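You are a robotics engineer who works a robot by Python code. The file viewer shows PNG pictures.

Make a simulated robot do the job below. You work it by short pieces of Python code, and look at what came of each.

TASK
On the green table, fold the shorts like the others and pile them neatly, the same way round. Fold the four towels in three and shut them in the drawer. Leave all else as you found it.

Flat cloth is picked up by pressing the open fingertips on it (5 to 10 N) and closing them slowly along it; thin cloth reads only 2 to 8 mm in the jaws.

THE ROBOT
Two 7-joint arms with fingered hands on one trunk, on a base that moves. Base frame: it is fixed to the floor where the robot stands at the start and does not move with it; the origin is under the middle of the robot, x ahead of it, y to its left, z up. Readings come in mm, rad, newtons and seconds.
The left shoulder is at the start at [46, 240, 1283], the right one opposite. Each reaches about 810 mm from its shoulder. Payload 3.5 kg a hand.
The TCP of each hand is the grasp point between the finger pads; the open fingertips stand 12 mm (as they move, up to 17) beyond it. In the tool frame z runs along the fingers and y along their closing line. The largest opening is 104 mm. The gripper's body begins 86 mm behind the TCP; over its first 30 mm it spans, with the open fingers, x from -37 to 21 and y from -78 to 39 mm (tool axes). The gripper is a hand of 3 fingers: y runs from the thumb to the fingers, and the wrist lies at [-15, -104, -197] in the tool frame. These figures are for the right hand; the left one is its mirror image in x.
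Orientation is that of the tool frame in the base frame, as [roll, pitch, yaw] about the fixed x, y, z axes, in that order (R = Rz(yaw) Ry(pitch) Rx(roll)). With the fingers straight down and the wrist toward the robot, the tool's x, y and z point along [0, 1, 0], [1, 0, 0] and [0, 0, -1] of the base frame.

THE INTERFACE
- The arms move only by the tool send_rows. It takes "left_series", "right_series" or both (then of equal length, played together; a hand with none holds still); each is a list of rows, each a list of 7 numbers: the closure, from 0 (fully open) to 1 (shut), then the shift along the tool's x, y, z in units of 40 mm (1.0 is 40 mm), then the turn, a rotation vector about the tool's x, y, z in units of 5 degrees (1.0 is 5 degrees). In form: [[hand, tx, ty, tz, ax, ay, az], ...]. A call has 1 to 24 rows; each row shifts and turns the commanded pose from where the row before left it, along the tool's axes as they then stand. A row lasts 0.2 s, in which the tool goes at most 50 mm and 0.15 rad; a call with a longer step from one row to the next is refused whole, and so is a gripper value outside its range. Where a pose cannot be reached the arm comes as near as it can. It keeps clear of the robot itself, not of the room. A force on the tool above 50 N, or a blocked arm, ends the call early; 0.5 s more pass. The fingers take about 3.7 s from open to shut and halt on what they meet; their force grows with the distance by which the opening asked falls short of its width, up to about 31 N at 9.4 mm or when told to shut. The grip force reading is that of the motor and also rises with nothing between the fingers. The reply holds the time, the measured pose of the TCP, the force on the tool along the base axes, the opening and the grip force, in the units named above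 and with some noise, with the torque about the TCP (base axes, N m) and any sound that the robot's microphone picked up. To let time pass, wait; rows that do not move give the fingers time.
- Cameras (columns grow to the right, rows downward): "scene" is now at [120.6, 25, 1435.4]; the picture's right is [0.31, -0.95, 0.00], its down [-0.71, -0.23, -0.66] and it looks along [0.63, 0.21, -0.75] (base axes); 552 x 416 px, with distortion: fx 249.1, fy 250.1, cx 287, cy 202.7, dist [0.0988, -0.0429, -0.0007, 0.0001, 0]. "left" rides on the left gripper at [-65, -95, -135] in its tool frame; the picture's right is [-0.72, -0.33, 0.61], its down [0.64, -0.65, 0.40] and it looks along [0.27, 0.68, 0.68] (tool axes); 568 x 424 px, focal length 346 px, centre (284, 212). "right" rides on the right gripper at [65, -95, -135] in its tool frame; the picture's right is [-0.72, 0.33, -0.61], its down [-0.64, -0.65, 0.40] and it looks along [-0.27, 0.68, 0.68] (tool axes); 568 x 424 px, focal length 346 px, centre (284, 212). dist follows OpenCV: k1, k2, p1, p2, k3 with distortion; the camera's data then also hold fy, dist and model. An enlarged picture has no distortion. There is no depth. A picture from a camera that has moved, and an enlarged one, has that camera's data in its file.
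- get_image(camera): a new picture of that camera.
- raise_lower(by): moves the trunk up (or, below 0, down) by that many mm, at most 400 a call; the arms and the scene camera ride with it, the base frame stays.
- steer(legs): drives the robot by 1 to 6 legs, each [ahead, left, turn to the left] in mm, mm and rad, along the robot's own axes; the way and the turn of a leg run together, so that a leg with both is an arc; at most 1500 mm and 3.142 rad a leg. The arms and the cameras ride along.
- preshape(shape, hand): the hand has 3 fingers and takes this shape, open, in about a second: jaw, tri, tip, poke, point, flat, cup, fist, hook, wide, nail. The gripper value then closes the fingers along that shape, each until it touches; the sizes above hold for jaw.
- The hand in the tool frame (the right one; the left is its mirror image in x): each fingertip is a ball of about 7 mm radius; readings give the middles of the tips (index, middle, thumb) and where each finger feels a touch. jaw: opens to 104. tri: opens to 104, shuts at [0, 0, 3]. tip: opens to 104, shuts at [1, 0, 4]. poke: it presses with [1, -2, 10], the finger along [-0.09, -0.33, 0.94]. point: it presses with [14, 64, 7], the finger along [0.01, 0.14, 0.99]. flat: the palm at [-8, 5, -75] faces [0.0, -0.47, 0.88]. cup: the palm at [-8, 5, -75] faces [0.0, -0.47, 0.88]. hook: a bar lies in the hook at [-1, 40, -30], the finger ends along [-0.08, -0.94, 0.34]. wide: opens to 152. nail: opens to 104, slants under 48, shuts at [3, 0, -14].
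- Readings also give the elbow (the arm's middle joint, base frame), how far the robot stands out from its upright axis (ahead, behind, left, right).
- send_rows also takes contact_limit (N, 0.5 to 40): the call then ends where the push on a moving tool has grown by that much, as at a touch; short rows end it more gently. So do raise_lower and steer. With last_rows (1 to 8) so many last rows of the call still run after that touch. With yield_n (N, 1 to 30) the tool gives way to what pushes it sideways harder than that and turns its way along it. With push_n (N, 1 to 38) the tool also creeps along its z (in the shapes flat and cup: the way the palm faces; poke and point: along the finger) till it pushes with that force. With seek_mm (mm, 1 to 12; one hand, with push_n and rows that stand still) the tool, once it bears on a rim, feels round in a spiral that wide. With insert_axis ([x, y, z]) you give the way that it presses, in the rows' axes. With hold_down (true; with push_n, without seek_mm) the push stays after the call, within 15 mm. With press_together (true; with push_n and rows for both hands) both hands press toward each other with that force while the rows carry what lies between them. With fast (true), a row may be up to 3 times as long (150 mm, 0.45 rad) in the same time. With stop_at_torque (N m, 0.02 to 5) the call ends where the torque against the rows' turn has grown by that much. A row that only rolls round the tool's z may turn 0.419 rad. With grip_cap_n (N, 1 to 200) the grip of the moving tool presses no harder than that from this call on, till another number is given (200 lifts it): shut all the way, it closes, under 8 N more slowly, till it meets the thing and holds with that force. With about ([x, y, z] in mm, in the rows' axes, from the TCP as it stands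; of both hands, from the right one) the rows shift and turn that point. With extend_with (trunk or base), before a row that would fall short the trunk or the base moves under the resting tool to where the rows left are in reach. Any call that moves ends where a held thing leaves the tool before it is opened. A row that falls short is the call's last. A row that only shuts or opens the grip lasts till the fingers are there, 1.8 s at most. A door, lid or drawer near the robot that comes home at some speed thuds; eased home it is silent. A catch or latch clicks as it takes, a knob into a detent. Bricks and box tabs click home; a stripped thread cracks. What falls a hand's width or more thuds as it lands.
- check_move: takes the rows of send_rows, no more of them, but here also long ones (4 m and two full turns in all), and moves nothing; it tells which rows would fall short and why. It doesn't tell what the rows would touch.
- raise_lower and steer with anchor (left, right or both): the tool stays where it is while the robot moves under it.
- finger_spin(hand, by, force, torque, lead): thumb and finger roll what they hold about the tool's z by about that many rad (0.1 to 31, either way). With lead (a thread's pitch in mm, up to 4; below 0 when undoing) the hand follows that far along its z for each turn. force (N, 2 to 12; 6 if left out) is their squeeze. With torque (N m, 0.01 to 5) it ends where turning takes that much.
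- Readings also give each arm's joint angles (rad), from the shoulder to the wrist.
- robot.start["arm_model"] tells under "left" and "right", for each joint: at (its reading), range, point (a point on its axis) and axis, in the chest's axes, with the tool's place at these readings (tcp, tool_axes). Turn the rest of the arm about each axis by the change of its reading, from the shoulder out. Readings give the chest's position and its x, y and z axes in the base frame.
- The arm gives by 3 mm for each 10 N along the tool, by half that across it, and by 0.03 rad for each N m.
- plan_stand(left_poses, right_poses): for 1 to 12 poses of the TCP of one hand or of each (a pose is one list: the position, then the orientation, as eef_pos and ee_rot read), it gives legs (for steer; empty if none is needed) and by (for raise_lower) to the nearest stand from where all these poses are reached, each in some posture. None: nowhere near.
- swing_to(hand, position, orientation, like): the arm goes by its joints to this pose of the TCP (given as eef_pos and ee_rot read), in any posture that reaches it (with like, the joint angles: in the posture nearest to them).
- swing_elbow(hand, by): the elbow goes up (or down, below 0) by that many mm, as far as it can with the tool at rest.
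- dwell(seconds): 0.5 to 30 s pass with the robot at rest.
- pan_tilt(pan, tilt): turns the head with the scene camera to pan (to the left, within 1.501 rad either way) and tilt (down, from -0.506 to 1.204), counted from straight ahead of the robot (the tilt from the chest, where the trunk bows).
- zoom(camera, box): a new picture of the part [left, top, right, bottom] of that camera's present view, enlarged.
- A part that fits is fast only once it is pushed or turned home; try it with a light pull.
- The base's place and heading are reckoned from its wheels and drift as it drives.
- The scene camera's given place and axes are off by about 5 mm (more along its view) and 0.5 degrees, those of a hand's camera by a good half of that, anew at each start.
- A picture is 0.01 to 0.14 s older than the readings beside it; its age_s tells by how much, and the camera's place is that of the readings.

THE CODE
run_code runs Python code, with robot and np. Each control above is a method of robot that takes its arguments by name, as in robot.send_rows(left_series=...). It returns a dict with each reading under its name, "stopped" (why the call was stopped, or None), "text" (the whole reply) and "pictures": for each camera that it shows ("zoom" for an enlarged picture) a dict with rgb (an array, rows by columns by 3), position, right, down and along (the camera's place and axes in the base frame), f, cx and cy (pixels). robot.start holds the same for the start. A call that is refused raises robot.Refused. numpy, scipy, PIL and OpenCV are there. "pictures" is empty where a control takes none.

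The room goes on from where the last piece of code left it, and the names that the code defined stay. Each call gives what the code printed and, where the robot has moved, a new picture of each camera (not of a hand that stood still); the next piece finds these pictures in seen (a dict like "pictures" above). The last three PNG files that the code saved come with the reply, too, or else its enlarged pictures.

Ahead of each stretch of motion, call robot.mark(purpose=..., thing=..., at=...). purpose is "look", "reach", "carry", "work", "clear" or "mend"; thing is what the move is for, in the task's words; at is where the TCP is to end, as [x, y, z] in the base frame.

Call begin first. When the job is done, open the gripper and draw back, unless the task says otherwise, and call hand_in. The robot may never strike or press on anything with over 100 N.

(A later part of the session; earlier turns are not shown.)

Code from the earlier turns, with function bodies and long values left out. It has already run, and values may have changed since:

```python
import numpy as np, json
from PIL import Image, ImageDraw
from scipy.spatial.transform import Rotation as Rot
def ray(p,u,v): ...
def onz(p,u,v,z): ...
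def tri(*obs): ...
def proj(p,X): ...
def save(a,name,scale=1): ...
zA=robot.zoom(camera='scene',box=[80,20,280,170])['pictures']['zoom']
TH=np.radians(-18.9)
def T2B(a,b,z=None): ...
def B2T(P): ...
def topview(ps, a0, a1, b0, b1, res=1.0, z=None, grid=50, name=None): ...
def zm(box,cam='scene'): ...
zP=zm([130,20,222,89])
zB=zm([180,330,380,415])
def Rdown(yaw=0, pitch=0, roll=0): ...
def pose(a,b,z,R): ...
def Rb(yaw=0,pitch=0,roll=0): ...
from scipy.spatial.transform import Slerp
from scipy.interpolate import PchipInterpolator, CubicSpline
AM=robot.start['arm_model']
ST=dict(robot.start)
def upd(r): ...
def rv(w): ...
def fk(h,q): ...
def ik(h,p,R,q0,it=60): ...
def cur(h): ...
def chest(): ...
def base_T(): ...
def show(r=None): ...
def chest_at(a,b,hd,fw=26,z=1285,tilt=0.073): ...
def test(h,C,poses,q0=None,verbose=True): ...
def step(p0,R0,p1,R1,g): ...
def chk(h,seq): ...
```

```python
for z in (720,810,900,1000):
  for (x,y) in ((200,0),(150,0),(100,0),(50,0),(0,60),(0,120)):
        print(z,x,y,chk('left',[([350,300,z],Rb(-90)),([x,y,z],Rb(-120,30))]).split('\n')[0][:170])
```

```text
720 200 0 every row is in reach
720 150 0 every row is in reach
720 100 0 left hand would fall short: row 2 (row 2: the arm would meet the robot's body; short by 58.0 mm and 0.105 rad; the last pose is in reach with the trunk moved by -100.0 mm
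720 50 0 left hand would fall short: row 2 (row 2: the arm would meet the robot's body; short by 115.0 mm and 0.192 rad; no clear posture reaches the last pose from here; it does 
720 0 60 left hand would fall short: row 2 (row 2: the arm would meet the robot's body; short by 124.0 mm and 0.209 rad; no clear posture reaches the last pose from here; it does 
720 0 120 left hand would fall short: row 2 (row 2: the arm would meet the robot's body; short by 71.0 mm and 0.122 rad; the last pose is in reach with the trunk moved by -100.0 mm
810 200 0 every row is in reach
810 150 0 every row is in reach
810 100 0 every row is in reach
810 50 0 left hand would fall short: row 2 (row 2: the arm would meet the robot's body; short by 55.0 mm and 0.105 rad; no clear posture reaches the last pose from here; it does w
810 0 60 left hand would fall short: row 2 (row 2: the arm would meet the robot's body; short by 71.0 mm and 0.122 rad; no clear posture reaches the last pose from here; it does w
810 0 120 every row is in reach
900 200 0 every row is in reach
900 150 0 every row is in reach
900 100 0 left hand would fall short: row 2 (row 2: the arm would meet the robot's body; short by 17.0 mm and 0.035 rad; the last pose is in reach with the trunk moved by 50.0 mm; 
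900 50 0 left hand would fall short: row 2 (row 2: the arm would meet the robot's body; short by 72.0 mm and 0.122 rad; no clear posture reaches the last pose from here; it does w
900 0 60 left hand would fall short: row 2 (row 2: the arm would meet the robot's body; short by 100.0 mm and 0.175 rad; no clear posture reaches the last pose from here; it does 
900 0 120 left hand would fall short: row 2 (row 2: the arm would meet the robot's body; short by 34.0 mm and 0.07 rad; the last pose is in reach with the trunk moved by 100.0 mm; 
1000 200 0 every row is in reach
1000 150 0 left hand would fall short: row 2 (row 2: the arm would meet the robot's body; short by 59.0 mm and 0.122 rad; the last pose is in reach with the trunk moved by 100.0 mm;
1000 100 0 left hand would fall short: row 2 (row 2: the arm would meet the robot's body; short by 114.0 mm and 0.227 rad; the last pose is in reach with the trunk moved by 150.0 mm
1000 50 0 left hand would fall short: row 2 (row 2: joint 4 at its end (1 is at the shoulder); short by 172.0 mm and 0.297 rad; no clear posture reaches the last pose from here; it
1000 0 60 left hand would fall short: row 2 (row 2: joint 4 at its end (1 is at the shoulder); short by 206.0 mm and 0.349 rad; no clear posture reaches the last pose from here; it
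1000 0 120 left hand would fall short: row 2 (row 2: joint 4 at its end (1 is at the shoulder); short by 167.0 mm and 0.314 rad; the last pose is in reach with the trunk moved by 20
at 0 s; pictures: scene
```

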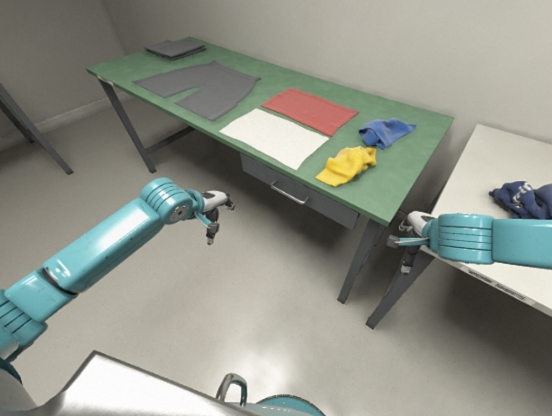

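```python
import re
for z in (640,700,740,770,800,830,860,900,950):
    out=[]
    for y in (40,100):
        R=Rb(-130,35);lo,hi=-40,240
        for i in range(5):
            x=(lo+hi)/2
            t=chk('left',[([350,300,z],Rb(-90,20)),([250,y+30,z],R),([x,y,z],R)])
            if 'every row' in t: hi=x
            else: lo=x;why=t.split('(')[1][:45]
        tips=np.array([hi,y,z])+(R@np.array([[0,59,4],[0,-59,2]]).T).T
        out.append((y,hi,tips.round().tolist(),why))
    print(z,out)
```

```text
640 [(40, 240, [[207.0, 1.0, 671.0], [270.0, 76.0, 605.0]], 'row 1: the arm is stretched; short by 45.0 mm'), (100, 240, [[207.0, 61.0, 671.0], [270.0, 136.0, 605.0]], 'row 1: the arm is stretched; short by 45.0 mm')]
700 [(40, 240, [[207.0, 1.0, 731.0], [270.0, 76.0, 665.0]], 'row 2: the arm is stretched; short by 40.0 mm'), (100, 240, [[207.0, 61.0, 731.0], [270.0, 136.0, 665.0]], 'row 2: the arm is stretched; short by 69.0 mm')]
740 [(40, 152.5, [[120.0, 1.0, 771.0], [183.0, 76.0, 705.0]], "row 3: the arm would meet the robot's body; s"), (100, 126.25, [[94.0, 61.0, 771.0], [157.0, 136.0, 705.0]], "row 3: the arm would meet the robot's body; s")]
770 [(40, 108.75, [[76.0, 1.0, 801.0], [139.0, 76.0, 735.0]], "row 3: the arm would meet the robot's body; s"), (100, 65.0, [[32.0, 61.0, 801.0], [95.0, 136.0, 735.0]], "row 3: the arm would meet the robot's body; s")]
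800 [(40, 100.0, [[67.0, 1.0, 831.0], [130.0, 76.0, 765.0]], "row 3: the arm would meet the robot's body; s"), (100, 47.5, [[15.0, 61.0, 831.0], [78.0, 136.0, 765.0]], "row 3: the arm would meet the robot's body; s")]
830 [(40, 100.0, [[67.0, 1.0, 861.0], [130.0, 76.0, 795.0]], "row 3: the arm would meet the robot's body; s"), (100, 65.0, [[32.0, 61.0, 861.0], [95.0, 136.0, 795.0]], "row 3: the arm would meet the robot's body; s")]
860 [(40, 100.0, [[67.0, 1.0, 891.0], [130.0, 76.0, 825.0]], "row 3: the arm would meet the robot's body; s"), (100, 82.5, [[50.0, 61.0, 891.0], [113.0, 136.0, 825.0]], "row 3: the arm would meet the robot's body; s")]
900 [(40, 100.0, [[67.0, 1.0, 931.0], [130.0, 76.0, 865.0]], "row 3: the arm would meet the robot's body; s"), (100, 91.25, [[59.0, 61.0, 931.0], [122.0, 136.0, 865.0]], "row 3: the arm would meet the robot's body; s")]
950 [(40, 161.25, [[129.0, 1.0, 981.0], [192.0, 76.0, 915.0]], "row 3: the arm would meet the robot's body; s"), (100, 143.75, [[111.0, 61.0, 981.0], [174.0, 136.0, 915.0]], "row 3: the arm would meet the robot's body; s")]
at 0 s; pictures: scene
```

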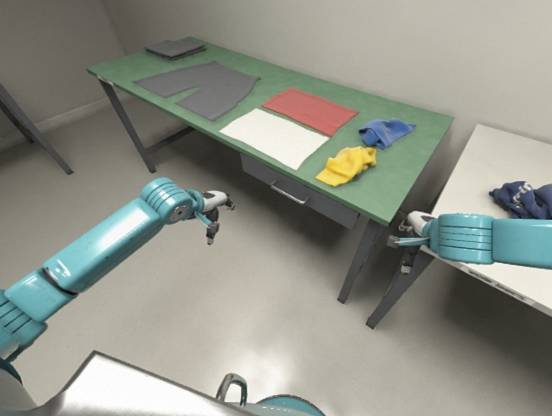

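```python
def virt(stand,dz=0):
    # maps a table-frame pose, as seen from a planned stand, to the base frame at the present stand
    a,b,hd=stand;x,y,h=ST['robot x, y, heading']
    Rz=Rot.from_euler('z',h-(TH+np.radians(hd))).as_matrix();o=T2B(a,b,0)
    return lambda A,B,Z,R:(Rz@(T2B(A,B,Z)-o)+[x,y,-dz],Rz@R)
def chk2(L=None,Rr=None):
    kw={}
    for h,seq in(('left',L),('right',Rr)):
        if seq is None: continue
        p,R=cur(h);rows=[]
        for (p1,R1) in seq:
            p1=np.array(p1,float);rows.append(step(p,R,p1,R1,0));p,R=p1,R1
        kw[h+'_series']=rows
    return ' | '.join(l for l in robot.check_move(**kw)['text'].split('\n') if 'fingertips at' not in l)
def Rt(yaw,lean=0,side=0):
    # yaw of the closing line; lean>0: fingers point toward +a; side>0: fingers point toward +b
    return Rot.from_euler('z',TH).as_matrix()@Rot.from_euler('x',np.radians(side)).as_matrix()@Rot.from_euler('y',-np.radians(lean)).as_matrix()@Rb(yaw)
for dz in (0,-80):
  for S1,S2 in (((-150,1070,-15),(-170,1490,-35)),((-170,1100,-25),(-170,1520,-42))):
    v=virt(S1,dz);w=virt(S2,dz)
    L=[v(430,1050,950,Rt(-80,15)),v(505,1015,822,Rt(-80,15)),v(505,1082,920,Rt(-80,15)),w(505,1284,920,Rt(-100,15)),w(505,1350,830,Rt(-100,15))]
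    Rr=[v(120,890,950,Rt(80)),v(90,890,822,Rt(80)),v(90,1007,990,Rt(85)),w(90,1359,990,Rt(80)),w(90,1475,830,Rt(80))]
    print(dz,S1,chk2(L,Rr))
    print('   L only',chk2(L,None)); print('   R only',chk2(None,Rr))
```

```text
0 (-150, 1070, -15) left hand would fall short: row 2 (row 2: the arm is stretched; short by 9.0 mm and 0.0 rad; the last pose is in reach with the trunk moved by -100.0 mm; with extend_with the robot looks for a place from which the rows are in reach) | right hand would fall short: row 1, 2 (row 1: joint 3, 7 at its end (1 is at the shoulder); short by 15.0 mm and 0.14 rad; another posture of the arm reaches the last pose; with extend_with the robot looks for a place from which the rows are in reach)
   L only left hand would fall short: row 2 (row 2: the arm is stretched; short by 9.0 mm and 0.0 rad; the last pose is in reach with the trunk moved by -100.0 mm; with extend_with the robot looks for a place from which the rows are in reach)
   R only right hand would fall short: row 1 (row 1: joint 3, 7 at its end (1 is at the shoulder); short by 15.0 mm and 0.14 rad; another posture of the arm reaches the last pose; with extend_with the robot looks for a place from which the rows are in reach)
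0 (-170, 1100, -25) right hand would fall short: row 1, 2, 3, 5 (row 1: joint 3, 7 at its end (1 is at the shoulder); short by 44.0 mm and 0.471 rad; another posture of the arm reaches the last pose; with extend_with the robot looks for a place from which the rows are in reach)
   L only every row is in reach
   R only right hand would fall short: row 1, 2, 3, 5 (row 1: joint 3, 7 at its end (1 is at the shoulder); short by 44.0 mm and 0.471 rad; another posture of the arm reaches the last pose; with extend_with the robot looks for a place from which the rows are in reach)
-80 (-150, 1070, -15) right hand would fall short: row 1, 2 (row 1: joint 3, 7 at its end (1 is at the shoulder); short by 38.0 mm and 0.279 rad; another posture of the arm reaches the last pose; with extend_with the robot looks for a place from which the rows are in reach)
   L only every row is in reach
   R only right hand would fall short: row 1, 2 (row 1: joint 3, 7 at its end (1 is at the shoulder); short by 38.0 mm and 0.279 rad; another posture of the arm reaches the last pose; with extend_with the robot looks for a place from which the rows are in reach)
-80 (-170, 1100, -25) right hand would fall short: row 1, 2, 3 (row 1: joint 3, 7 at its end (1 is at the shoulder); short by 63.0 mm and 0.559 rad; another posture of the arm reaches the last pose; with extend_with the robot looks for a place from which the rows are in reach)
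   L only every row is in reach
   R only right hand would fall short: row 1, 2, 3, 4, 5 (row 1: joint 3, 7 at its end (1 is at the shoulder); short by 63.0 mm and 0.559 rad; another posture of the arm reaches the last pose; with extend_with the robot looks for a place from which the rows are in reach)
at 0 s; pictures: scene
```

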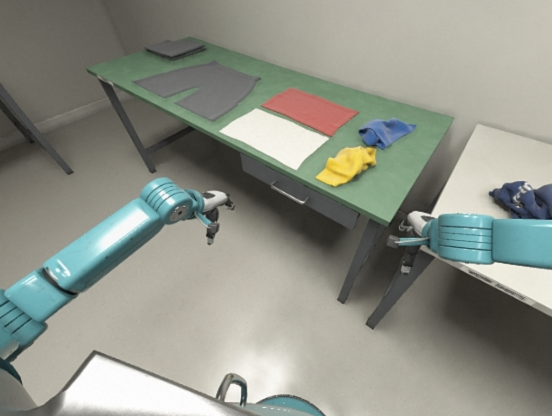

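```python
qL=np.array(ST['left_joint angles'])
print(fk('left',qL)[:2],fk('right',qL)[:2])
My=np.diag([1,-1,1.]);Mx=np.diag([-1,1,1.])
def mir(seq): return [(My@p,My@R@Mx) for p,R in seq]
for dz in (0,-80):
  for S1,S2 in (((-150,1070,-15),(-170,1490,-35)),((-170,1100,-25),(-170,1520,-42)),((-160,1070,-22),(-180,1470,-38))):
    v=virt(S1,dz);w=virt(S2,dz)
    L=[v(430,1050,950,Rt(-80,15)),v(505,1015,822,Rt(-80,15)),v(505,1082,920,Rt(-80,15)),w(505,1284,920,Rt(-100,15)),w(505,1350,830,Rt(-100,15))]
    Rr=[v(120,890,950,Rt(80)),v(90,890,822,Rt(80)),v(90,1007,990,Rt(85)),w(90,1359,990,Rt(80)),w(90,1475,830,Rt(80))]
    print(dz,S1,'L',chk2(L)[:150],'\n   R',chk2(mir(Rr))[:200])
```

```text
(array([ 468.03950132,  323.0602812 , -372.63228994]), array([[-5.88129747e-04,  9.97390286e-01,  7.23321513e-02],
       [ 9.99997498e-01,  7.58421919e-04, -2.85170553e-03],
       [-2.88238742e-03,  7.23307087e-02, -9.97388158e-01]])) (array([ 468.16343089, -323.12605921, -372.54161881]), array([[ 5.01775548e-04,  9.97348225e-01,  7.25470035e-02],
       [ 9.99997078e-01, -6.72601828e-04,  2.59249478e-03],
       [ 2.61581610e-03,  7.25452032e-02, -9.97344389e-01]]))
0 (-150, 1070, -15) L left hand would fall short: row 2 (row 2: the arm is stretched; short by 9.0 mm and 0.0 rad; the last pose is in reach with the trunk moved by -100.0  
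   R every row is in reach
0 (-170, 1100, -25) L every row is in reach 
   R every row is in reach
0 (-160, 1070, -22) L every row is in reach 
   R every row is in reach
-80 (-150, 1070, -15) L every row is in reach 
   R every row is in reach
-80 (-170, 1100, -25) L every row is in reach 
   R every row is in reach
-80 (-160, 1070, -22) L every row is in reach 
   R every row is in reach
at 0 s; pictures: scene
```

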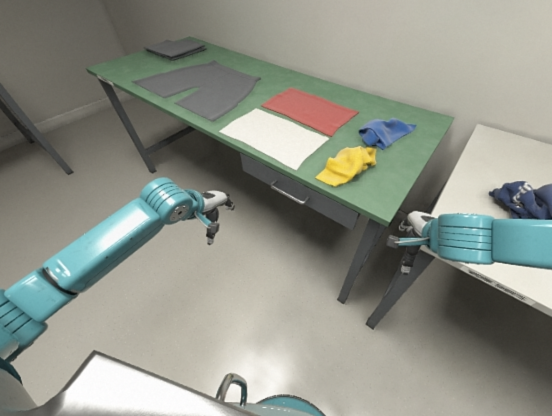

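```python
def leg_to(a,b,hd,arc=True):
    # one arc leg (way and turn together) that ends at the table-frame stand
    x,y,h=ST['robot x, y, heading'];P=T2B(a,b)[:2]-[x,y]
    d=np.array([[np.cos(h),np.sin(h)],[-np.sin(h),np.cos(h)]])@P;w=TH+np.radians(hd)-h
    if abs(w)>1e-4 and arc:
        V=np.array([[np.sin(w),-(1-np.cos(w))],[1-np.cos(w),np.sin(w)]])/w;d=np.linalg.solve(V,d)
    return [float(d[0]),float(d[1]),float(w)]
def eul(R): return list(map(float,Rot.from_matrix(R).as_euler('xyz')))
def mark(purpose,thing,at): robot.mark(purpose=purpose,thing=thing,at=[float(x) for x in at])
v=virt((-160,1070,-22))
p,R=v(100,880,960,Rt(80))
C=chest();q,e,pts=ik('right',C[1].T@(p-C[0]),C[1].T@R,qL);print(p,q,e,C[0]+C[1]@pts[3])
mark('reach','shorts',T2B(100,880,960))
show(robot.swing_to(hand='right',position=list(map(float,p)),orientation=eul(R),like=list(map(float,q))))
lg=leg_to(-520,950,-10);print(lg)
show(robot.steer(legs=[lg]))
show(robot.pan_tilt(pan=0.45,tilt=0.8))
```

```text
[314.34305494 -74.06721808 960.        ] [ 0.66115917  0.62326283 -0.86369652  2.1108534   1.30471072 -1.40868212
 -0.66088175] 0.0033461571738003346 [ 204.72545093 -398.87523662 1079.47058797]
stopped: None []
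left [-339.1  363.8  879.3] F [-0.2, 0.0, 0.3] w 103.7 g 0.1 elb [-722.  351. 1057.] q [ 0.18  0.73 -0.29  1.88  0.46 -1.13  0.46]
right [-354.4  -61.4  960. ] F [0.5, 0.5, -0.3] w 103.7 g 0.0 elb [-352. -406. 1081.] q [ 0.66  0.63 -0.87  2.12  1.31 -1.4  -0.66]
base [-674.9  -87.6   18.9] chest [-650.  -84. 1285.] [0.073 0.    0.997] t 4.9
[237.4514390268541, 1033.4103660666651, -0.5044001538263612]
stopped: None []
left [  -8.8 1195.   879.5] F [0.1, -0.1, 0.1] w 103.7 g 0.0 elb [-351. 1366. 1057.] q [ 0.18  0.73 -0.29  1.88  0.46 -1.13  0.46]
right [-224.3  828.5  960. ] F [0.5, -0.4, -0.7] w 103.7 g 0.1 elb [-386.  525. 1081.] q [ 0.67  0.63 -0.87  2.11  1.31 -1.4  -0.66]
base [-521.7  953.5   -9.8] chest [-496.  949. 1285.] [ 0.064 -0.035  0.997] t 10.5
stopped: None []
left [  -8.6 1195.7  879.3] F [0.3, 0.0, 0.3] w 103.7 g 0.1 elb [-352. 1367. 1057.] q [ 0.18  0.73 -0.29  1.88  0.46 -1.13  0.46]
right [-224.   829.2  960. ] F [0.0, -0.1, -0.3] w 103.7 g 0.0 elb [-386.  525. 1081.] q [ 0.67  0.63 -0.87  2.11  1.31 -1.4  -0.66]
base [-521.5  953.9   -9.8] chest [-496.  950. 1285.] [ 0.064 -0.035  0.997] t 11.6
at 12 s; pictures: scene, right, left
```

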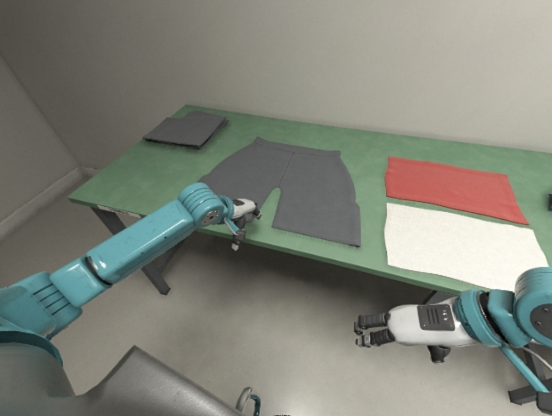

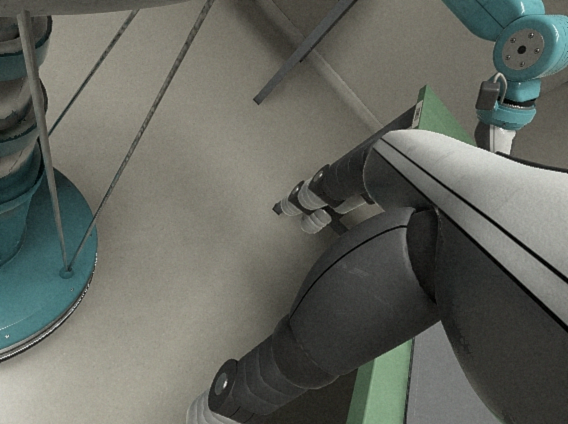

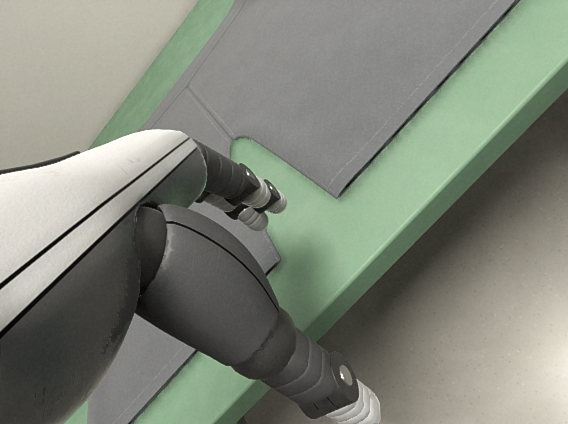

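```python
V1=dict(seen)
save(V1['right']['rgb'],'a.png',2)
zP1=zm([135,90,235,165]);save(zP1['rgb'],'b.png',2)
zS1=zm([190,115,390,265]);save(zS1['rgb'],'c.png',2)
```

```text
at 12 s; pictures: a.png, b.png, c.png
```

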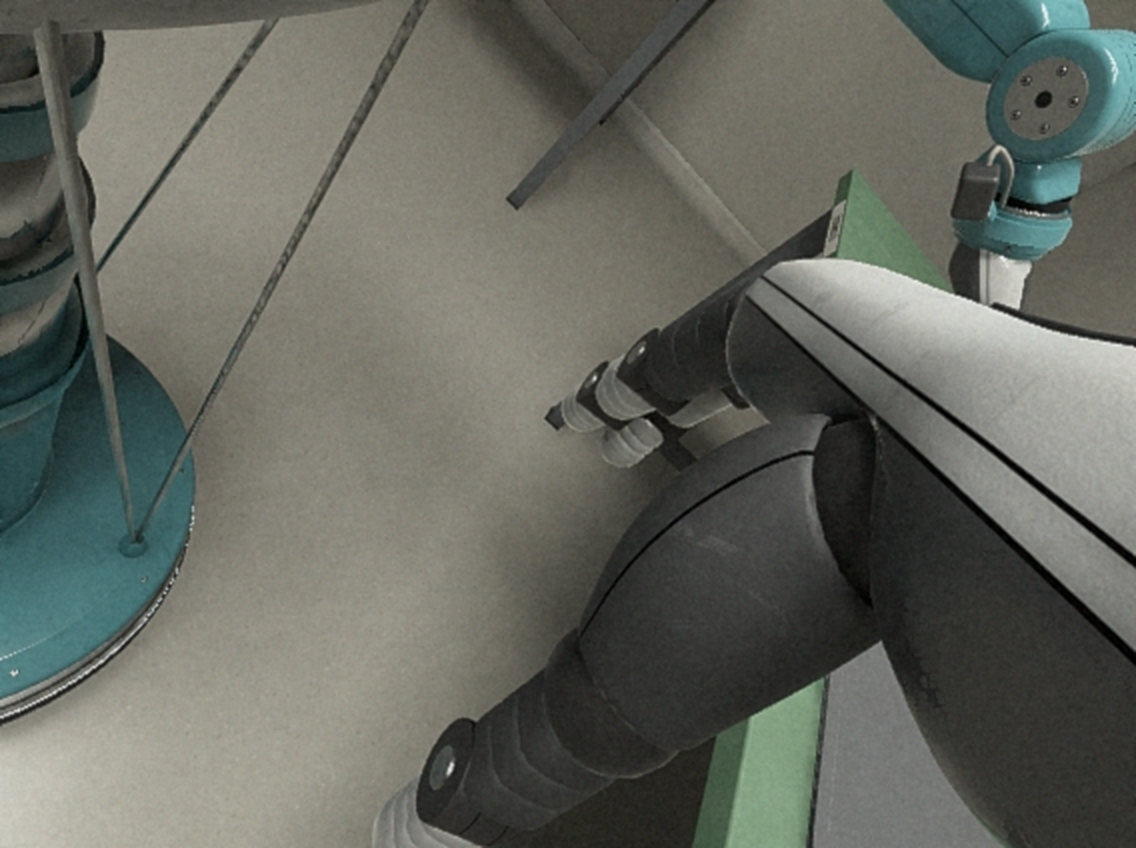

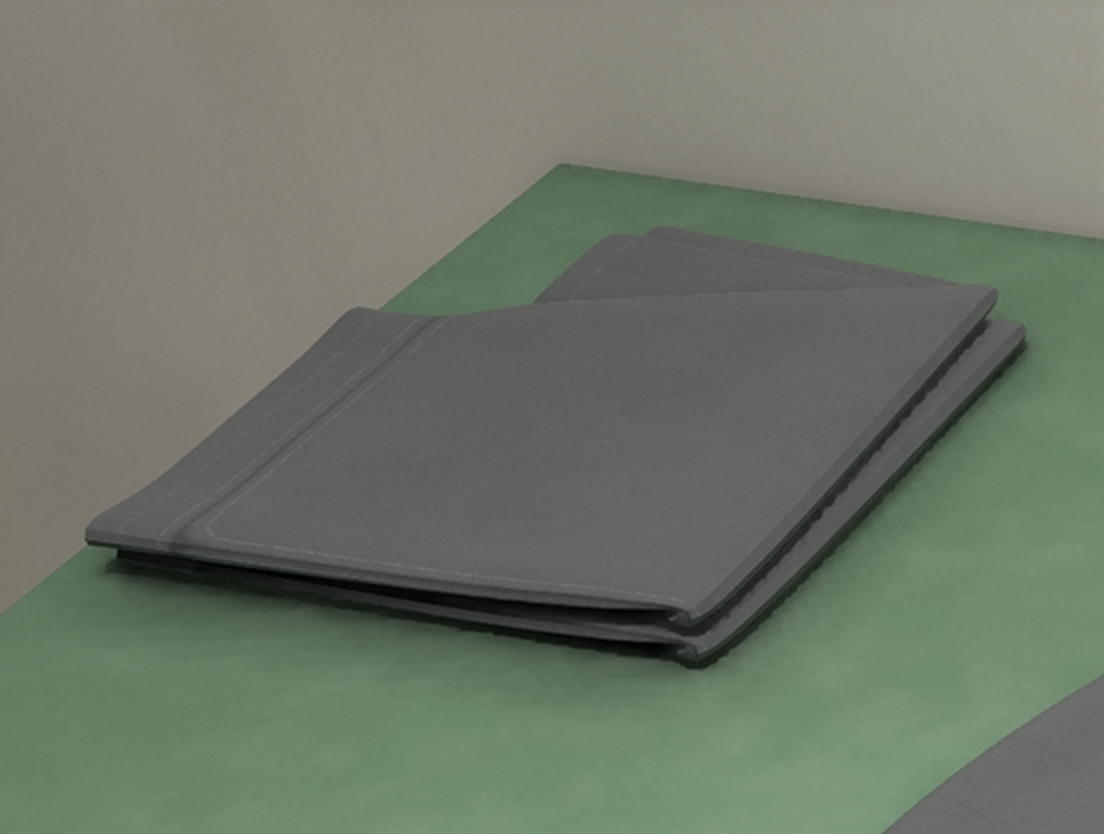

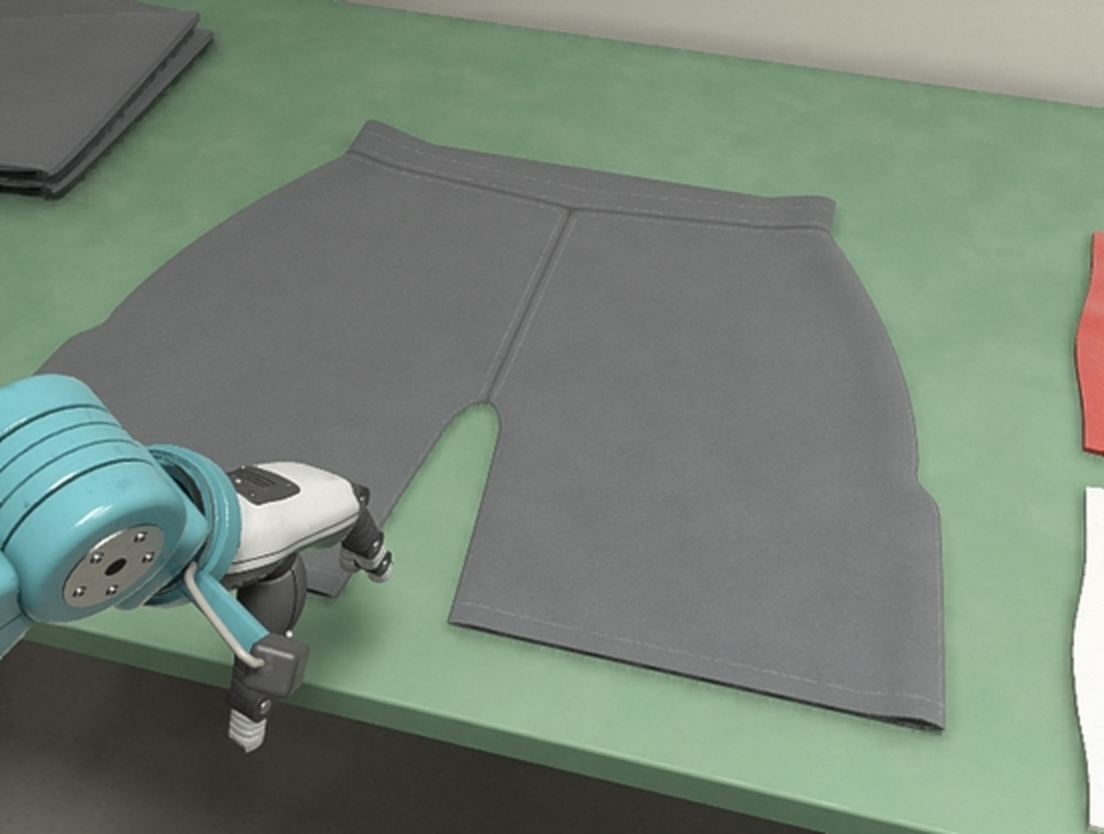

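```python
def T(x): return B2T(x[0]).round(1),x[1]
L1=V1['left'];R1=V1['right']
print('inner hem R',T(tri((zS1,449/2,624/2),(L1,337,198))))
print('inner hem L',T(tri((zS1,336/2,596/2),(L1,280,260))))
print('crotch',T(tri((zS1,484/2,402/2),(L1,236,138))))
print('waist seam',T(tri((zS1,570/2,210/2),(L1,187,87))))
print('-- with start view')
print('inner hem R',T(tri((zS1,449/2,624/2),(zA,255,227))))
print('outer hem R',T(tri((zS1,945/2,730/2),(zA,363,278))))
print('far corner',T(tri((zP1,562/2,164/2),(zP,717/2,200/2))))
for nm,a,b in (('top waist near',(86,540),(170,347)),('top waist far',(357,308),(451,245)),('top fold near',(695,617),(487,452)),('top fold far',(996,291),(893,299)),('low fold far',(1025,329),(915,337)),('low fold near',(703,655),(497,480)),('hem far',(612,235),(660,232))):
    print(nm,T(tri((zP1,a[0]/2,a[1]/2),(zP,b[0]/2,b[1]/2))))
# stays, by the robot's symmetry
x,y,h=ST['robot x, y, heading'];Rz=Rot.from_euler('z',-h).as_matrix()
def rr(u,v):
    o,d=ray(R1,u/2,v/2);return Rz@(o-[x,y,0]),Rz@d
o,d=rr(133,545);A=o-d*o[1]/d[1];print('anchor',A)
n1=np.cross(rr(136,540)[1],rr(45,30)[1]);n2=np.cross(rr(140,535)[1],rr(420,0)[1])
dd=np.cross(n1,n2*[1,-1,1]);dd/=dd[2];print(dd,[ (A+dd*(z-A[2])).round() for z in (780,810,950)])
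topview([V1['scene'],zS1],-100,800,300,1950,res=1.3,grid=100,name='a.png');
```

```text
inner hem R (array([  56.6, 1152.7,  824. ]), [0.4, 0.4])
inner hem L (array([  48.3, 1214.2,  835.3]), [2.5, 2.5])
crotch (array([ 238. , 1185.2,  819.2]), [6.3, 6.3])
waist seam (array([ 472.2, 1190.2,  813.2]), [5.8, 5.8])
-- with start view
inner hem R (array([  70.6, 1159.2,  803. ]), [1.7, 1.7])
outer hem R (array([ 73.5, 878.1, 803.3]), [3.6, 3.6])
far corner (array([ 767. , 1890.2,  798.8]), [0.8, 0.8])
top waist near (array([ 373.2, 1855.5,  824.5]), [1.1, 1.1])
top waist far (array([ 556.6, 1853.1,  831.4]), [1.7, 1.7])
top fold near (array([ 386.8, 1591.7,  825.5]), [3.5, 3.5])
top fold far (array([ 662.3, 1597.3,  824.5]), [1.0, 1.0])
low fold far (array([ 664.2, 1587.1,  806.6]), [1.0, 1.0])
low fold near (array([ 386.3, 1591.6,  810.6]), [1.8, 1.8])
hem far (array([ 649.5, 1782.8,  829.6]), [2.7, 2.7])
anchor [194.87513962   0.         498.58374608]
[-0.1252429  -0.16421257  1.        ] [array([160., -46., 780.]), array([156., -51., 810.]), array([138., -74., 950.])]
at 12 s; pictures: a.png
```

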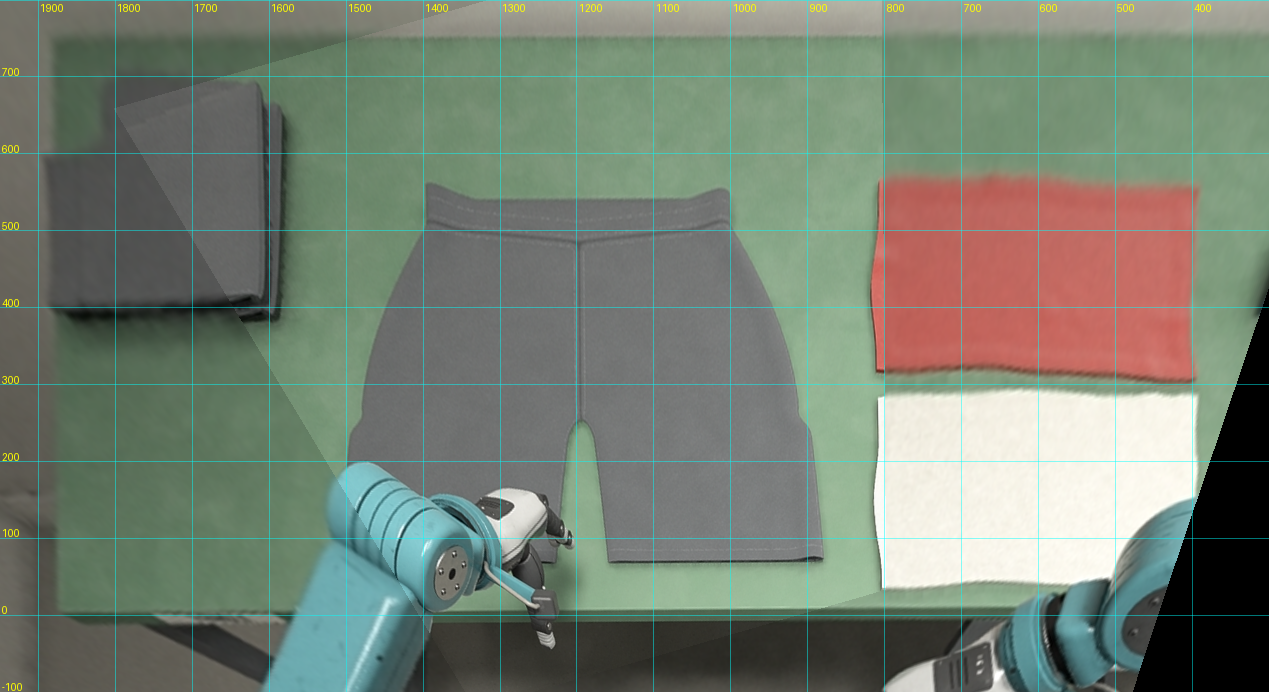

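```python
def tips(h):
    p,R=cur(h);return p+(R@np.array(ST[h+'_fingertips'],float).T).T
def overlay(p,pts,name,scale=2,rad=7):
    im=Image.fromarray(p['rgb']).resize((p['rgb'].shape[1]*scale,p['rgb'].shape[0]*scale),Image.LANCZOS);d=ImageDraw.Draw(im)
    for X,(u,v) in zip(pts,proj(p,pts)):
        r=rad*p['f']/((X-p['position'])@p['along'])*scale;u=(u+.5)*scale;v=(v+.5)*scale
        d.ellipse([u-r,v-r,u+r,v+r],outline=(255,0,0))
    im.save(name)
zt=zm([205,195,285,255]);overlay(zt,tips('left'),'a.png')
zu=zm([340,295,460,385]);overlay(zu,tips('right'),'b.png')
overlay(V1['left'],tips('left'),'c.png')
```

```text
at 12 s; pictures: a.png, b.png, c.png
```

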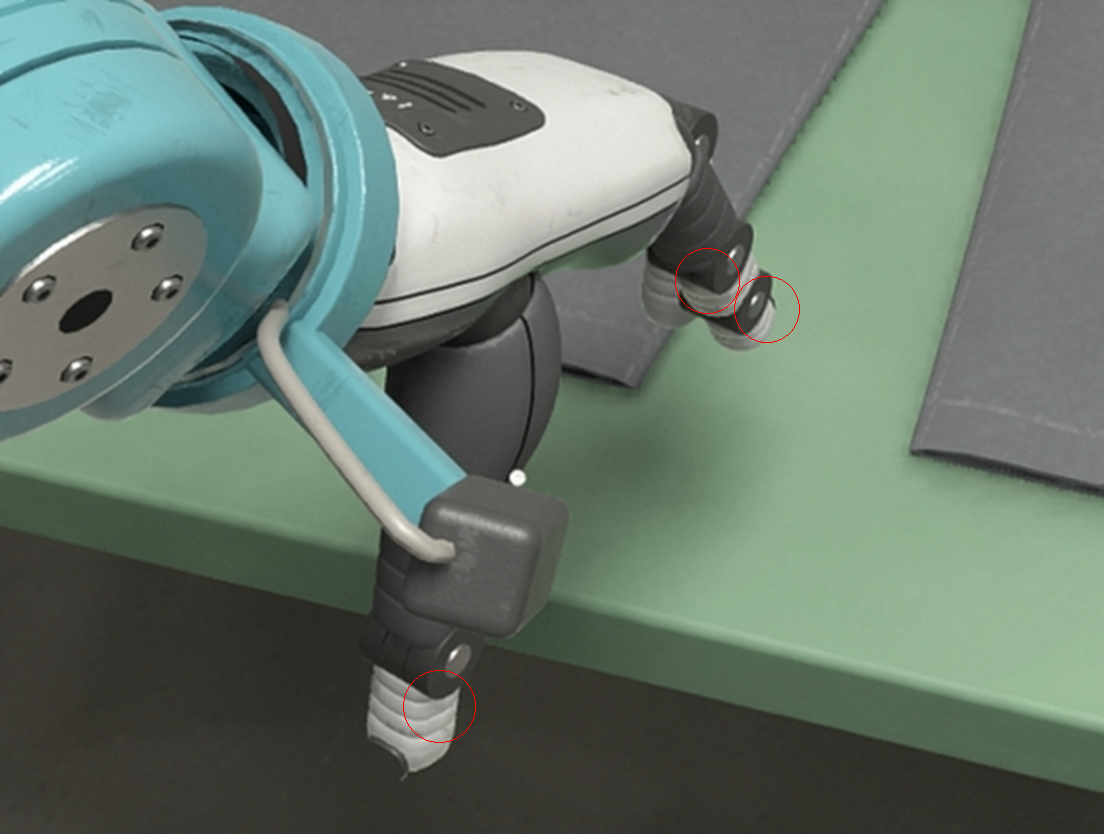

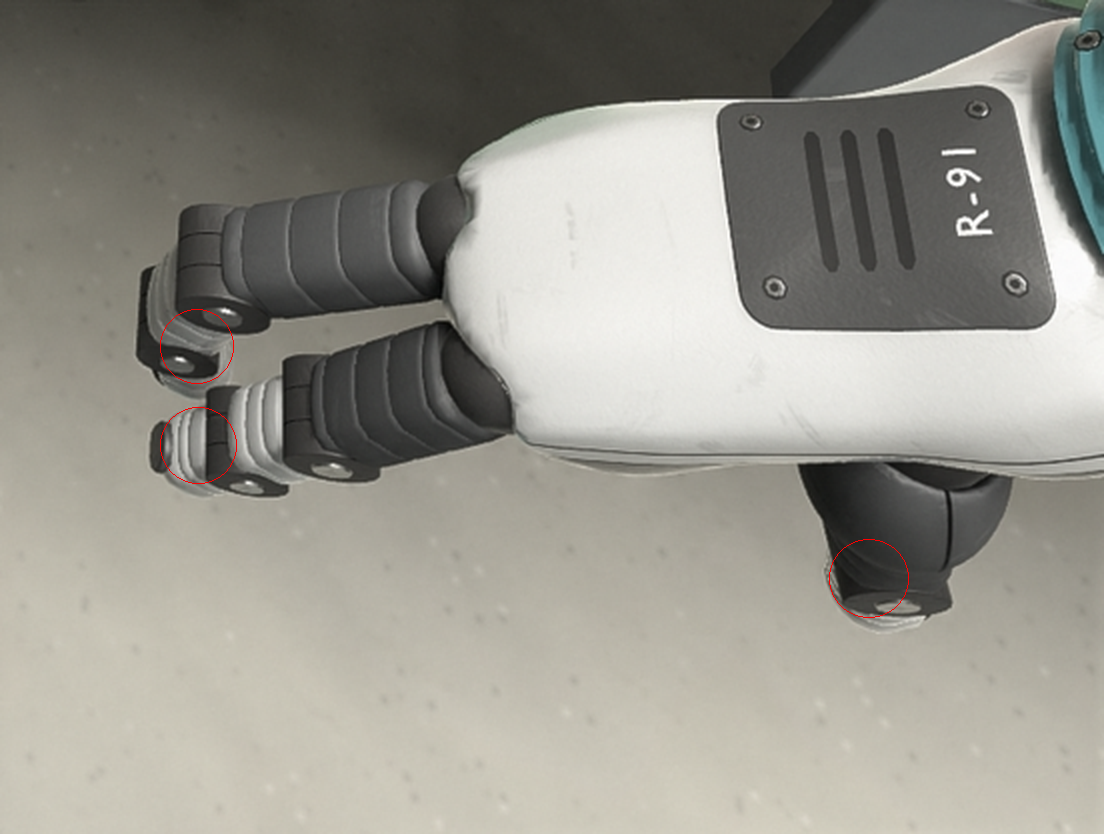

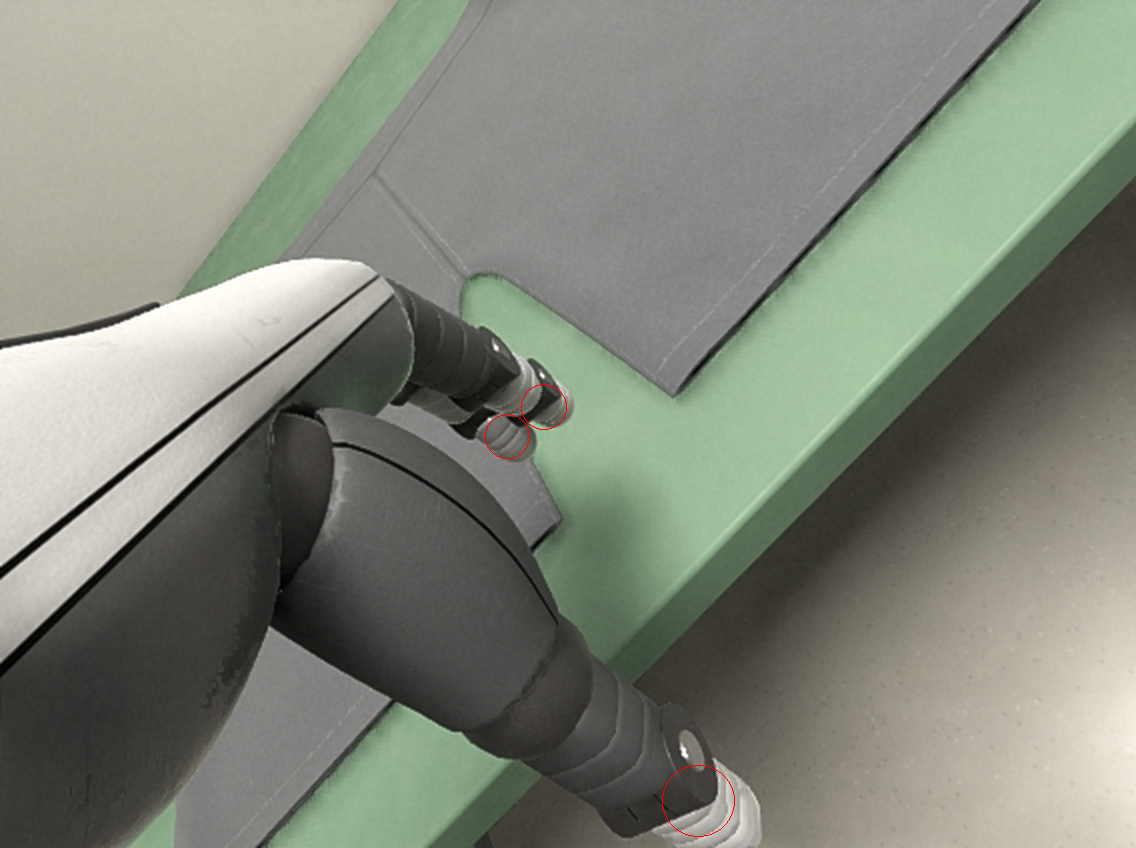

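```python
GR={'left':0.,'right':0.}
def smooth(t): return t*t*(3-2*t)
def sample(h,wps,n,ease=True,start=None):
    # wps: list of (p,R,g) or (p,R,g,weight); returns n poses along a smooth path from the present pose
    p0,R0=cur(h) if start is None else start
    P=[p0]+[np.array(w[0],float) for w in wps];Rs=[R0]+[w[1] for w in wps];G=[GR[h]]+[w[2] for w in wps]
    d=[(w[3] if len(w)>3 else max(np.linalg.norm(P[i+1]-P[i]),330*Rot.from_matrix(Rs[i].T@Rs[i+1]).magnitude(),1e-3)) for i,w in enumerate(wps)]
    s=np.r_[0,np.cumsum(d)]/np.sum(d);t=np.arange(1,n+1)/n
    if ease: t=.5*t+.5*smooth(t)
    t=np.clip(t,0,1);s[-1]=1
    f=PchipInterpolator(s,np.array(P));sl=Slerp(s,Rot.from_matrix(np.array(Rs)))
    return [(p0,R0,GR[h])]+[(f(x),sl(x).as_matrix(),float(np.interp(x,s,G))) for x in t]
def torows(seq): return [step(seq[i][0],seq[i][1],seq[i+1][0],seq[i+1][1],seq[i+1][2]) for i in range(len(seq)-1)]
def plan(L=None,R=None,vmax=40,wmax=0.13,n=None,ease=True):
    d={h:w for h,w in(('left',L),('right',R)) if w is not None}
    for k in ([n] if n else range(2,97)):
        rows={h:torows(sample(h,w,k,ease)) for h,w in d.items()}
        a=np.array([r for v in rows.values() for r in v])
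        if n or (np.linalg.norm(a[:,1:4],axis=1).max()*40<=vmax and np.linalg.norm(a[:,4:],axis=1).max()*np.radians(5)<=wmax): break
    return rows
def check(rows):
    n=len(next(iter(rows.values())))
    if n>24:
        k=int(np.ceil(n/24));new={}
        for h,rs in rows.items():
            p,R=np.zeros(3),np.eye(3);seq=[(p,R,0)]
            for i,r in enumerate(rs):
                p=p+R@np.array(r[1:4])*40;R=R@rv(np.array(r[4:])*np.radians(5))
                if (i+1)%k==0 or i==n-1: seq.append((p,R,r[0]))
            new[h]=torows(seq)
        rows=new
    return ' | '.join(l for l in robot.check_move(**{h+'_series':v for h,v in rows.items()})['text'].split('\n') if 'fingertips at' not in l)
def send(rows,**kw):
    n=len(next(iter(rows.values())));k=int(np.ceil(n/24));m=int(np.ceil(n/k))
    for i in range(0,n,m):
        r=upd(robot.send_rows(**{h+'_series':v[i:i+m] for h,v in rows.items()},**kw))
        for h,v in rows.items(): GR[h]=v[i:i+m][-1][0]
        if r['stopped']: break
    return r
def go(L=None,R=None,vmax=40,wmax=0.13,n=None,force=False,ease=True,quiet=False,**kw):
    rows=plan(L,R,vmax,wmax,n,ease);t=check(rows)
    if 'every row is in reach' not in t and not force: raise RuntimeError(t)
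    r=send(rows,**kw)
    if not quiet or r['stopped']: show(r)
    return r
def W(a,b,z,R,g,w=None): return (T2B(a,b,z),R,g) if w is None else (T2B(a,b,z),R,g,w)
for dz in (0,-60):
  for S1,S2 in (((-178,1090,-25),(-185,1490,-42)),((-178,1070,-28),(-185,1470,-42))):
    v=virt(S1,dz);w=virt(S2,dz)
    L=[v(430,1050,950,Rt(-80,15)),v(520,1025,815,Rt(-80,15)),v(520,1052,815,Rt(-80,15)),v(520,1100,900,Rt(-80,15)),w(520,1290,900,Rt(-100,15)),w(520,1340,825,Rt(-100,15)),w(520,1400,830,Rt(-100,15))]
    Rr=[v(120,890,950,Rt(80)),v(98,890,815,Rt(80)),v(98,1020,990,Rt(85)),w(98,1370,990,Rt(80)),w(98,1465,825,Rt(80)),w(98,1530,830,Rt(80))]
    print(dz,S1,chk2(L,Rr)[:400])
```

```text
Traceback (most recent call last):
  File "code18", line 53, in <module>
    print(dz,S1,chk2(L,Rr)[:400])
                ~~~~^^^^^^
  File "code12", line 15, in chk2
    return ' | '.join(l for l in robot.check_move(**kw)['text'].split('\n') if 'fingertips at' not in l)
                                 ~~~~~~~~~~~~~~~~^^^^^^
Refused: give rows for one hand, or as many for the one as for the other
at 12 s; pictures: none, as the robot has not moved
```

```python
for dz in (0,-60):
  for S1,S2 in (((-178,1090,-25),(-185,1490,-42)),((-178,1070,-28),(-185,1470,-42))):
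    v=virt(S1,dz);w=virt(S2,dz)
    L=[v(430,1050,950,Rt(-80,15)),v(520,1025,815,Rt(-80,15)),v(520,1052,815,Rt(-80,15)),v(520,1100,900,Rt(-80,15)),w(520,1290,900,Rt(-100,15)),w(520,1340,825,Rt(-100,15)),w(520,1400,830,Rt(-100,15))]
    Rr=[v(120,890,950,Rt(80)),v(98,890,815,Rt(80)),v(98,920,815,Rt(80)),v(98,1020,990,Rt(85)),w(98,1370,990,Rt(80)),w(98,1465,825,Rt(80)),w(98,1530,830,Rt(80))]
    print(dz,S1,chk2(L,Rr)[:400])
```

```text
0 (-178, 1090, -25) left hand would fall short: row 2, 3, 6 (row 2: the arm is stretched; short by 14.0 mm and 0.0 rad; another posture of the arm reaches the last pose; with extend_with the robot looks for a place from which the rows are in reach)
0 (-178, 1070, -28) every row is in reach
-60 (-178, 1090, -25) every row is in reach
-60 (-178, 1070, -28) every row is in reach
at 12 s; pictures: scene
```

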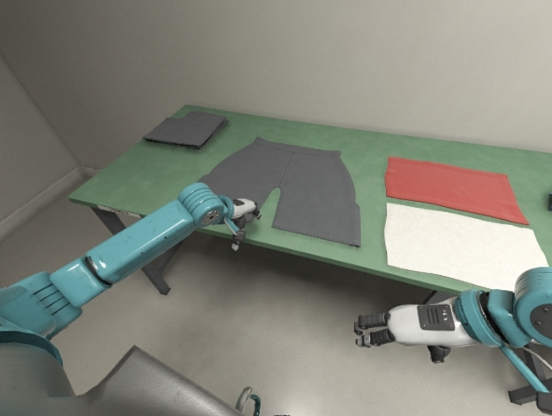

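```python
S1=(-178,1075,-27)
v=virt(S1,-70)
mark('reach','shorts',T2B(470,1090,920))
pl,Rl=v(470,1090,920,Rt(-80,15));pr,Rr_=v(105,860,910,Rt(82))
go(L=[(pl,Rl,0.42)],R=[(pr,Rr_,0.42)])
print(ST['left_fingertips'],ST['right_fingertips'])
show(robot.raise_lower(by=-70));print(ST['stands out'],ST['trunk travel left (down, up)'])
```

```text
stopped: None []
left [  92.9 1159.4  990. ] F [0.2, 0.2, -0.5] w 60.8 g 0.1 elb [-241. 1354. 1126.] q [ 0.77  0.77 -0.52  1.51  1.16 -1.13 -0.71]
right [-188.2  832.   980.3] F [0.0, -0.5, -0.6] w 61.2 g 0.1 elb [-348.  544. 1094.] q [ 0.8   0.54 -0.88  1.94  1.42 -1.49 -0.79]
base [-521.6  953.8   -9.8] chest [-496.  950. 1285.] [ 0.064 -0.035  0.997] t 14.0
[[-6.1, 37.0, 3.7], [10.9, 37.0, 3.2], [-0.5, -37.8, 3.6]] [[6.1, 38.4, 4.4], [-11.9, 36.8, 3.3], [-0.7, -37.2, 3.3]]
stopped: None []
left [  93.1 1160.   921.3] F [0.2, 0.2, 0.2] w 61.2 g 0.0 elb [-237. 1361. 1050.] q [ 0.75  0.8  -0.47  1.6   1.15 -1.14 -0.68]
right [-187.6  831.8  911.2] F [0.1, 0.1, 0.3] w 61.9 g 0.0 elb [-336.  534. 1024.] q [ 0.84  0.57 -0.9   2.01  1.42 -1.47 -0.75]
base [-521.6  953.9   -9.8] chest [-479.  947. 1215.] [ 0.106 -0.057  0.993] t 15.4
[620.0, 240.0, 520.0, 460.0] [-309.0, 445.0]
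at 15 s; pictures: scene, right, left
```

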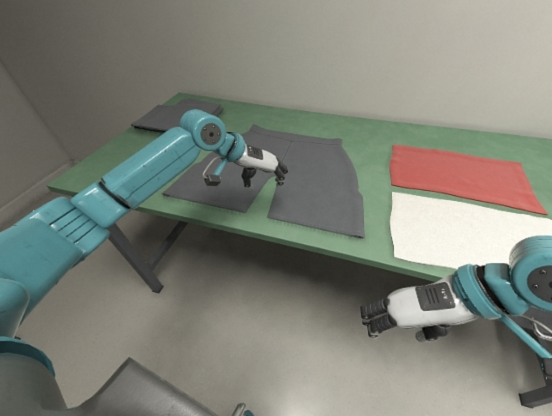

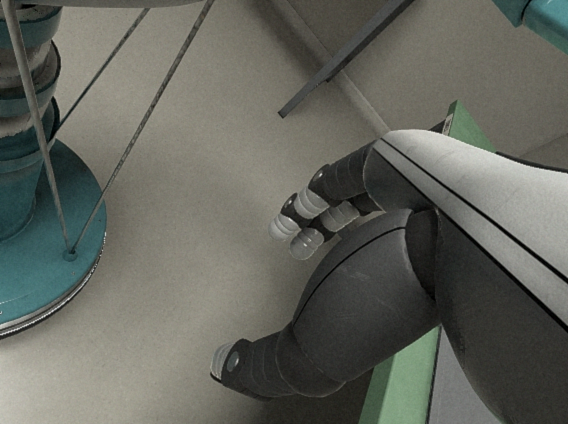

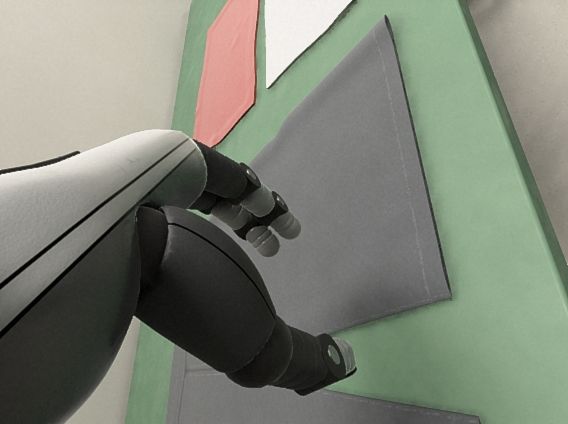

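```python
V2=dict(seen);L2=V2['left'];R2=V2['right']
print('inner hem R',T(tri((L1,337,197.5),(L2,451,299))))
zS2=zm([170,105,380,263])
save(zS2['rgb'],'a.png',2);save(L2['rgb'],'b.png',2)
def rr(u,v):
    o,d=ray(R2,u,v);return Rz@(o-[x,y,0]),Rz@d
X,e=tri((R1,66.5,272.5),(R2,71,255));print(Rz@(X-[x,y,0]),e)
o,d=rr(71,255);A=o-d*o[1]/d[1];print('anchor',A)
n1=np.cross(rr(70,252)[1],rr(11,3)[1]);n2=np.cross(rr(73,252)[1],rr(210,0)[1])
dd=np.cross(n1,n2*[1,-1,1]);dd/=dd[2];print(dd,[ (A+dd*(z-A[2])).round() for z in (780,810,950)])
for u,v_ in ((12,8),(100,10),(190,3)):
    o,d=rr(u,v_);print(o.round(),[(o+d*(xx-o[0])/d[0]).round() for xx in (140,100,50)])
```

```text
inner hem R (array([  81.3, 1155. ,  793.8]), [2.5, 2.5])
[164.79691862  72.57124509 260.3       ] [1.0, 1.0]
anchor [210.52513612   0.         492.90999912]
[-0.1535192 -0.1884256  1.       ] [array([166., -54., 780.]), array([162., -60., 810.]), array([140., -86., 950.])]
[ 319. -175. 1045.] [array([140., -65., 862.]), array([100., -40., 820.]), array([ 50., -10., 769.])]
[ 319. -175. 1045.] [array([140., -10., 861.]), array([100.,  26., 820.]), array([ 50.,  72., 769.])]
[ 319. -175. 1045.] [array([140.,  69., 870.]), array([100., 123., 831.]), array([ 50., 191., 782.])]
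at 15 s; pictures: a.png, b.png
```

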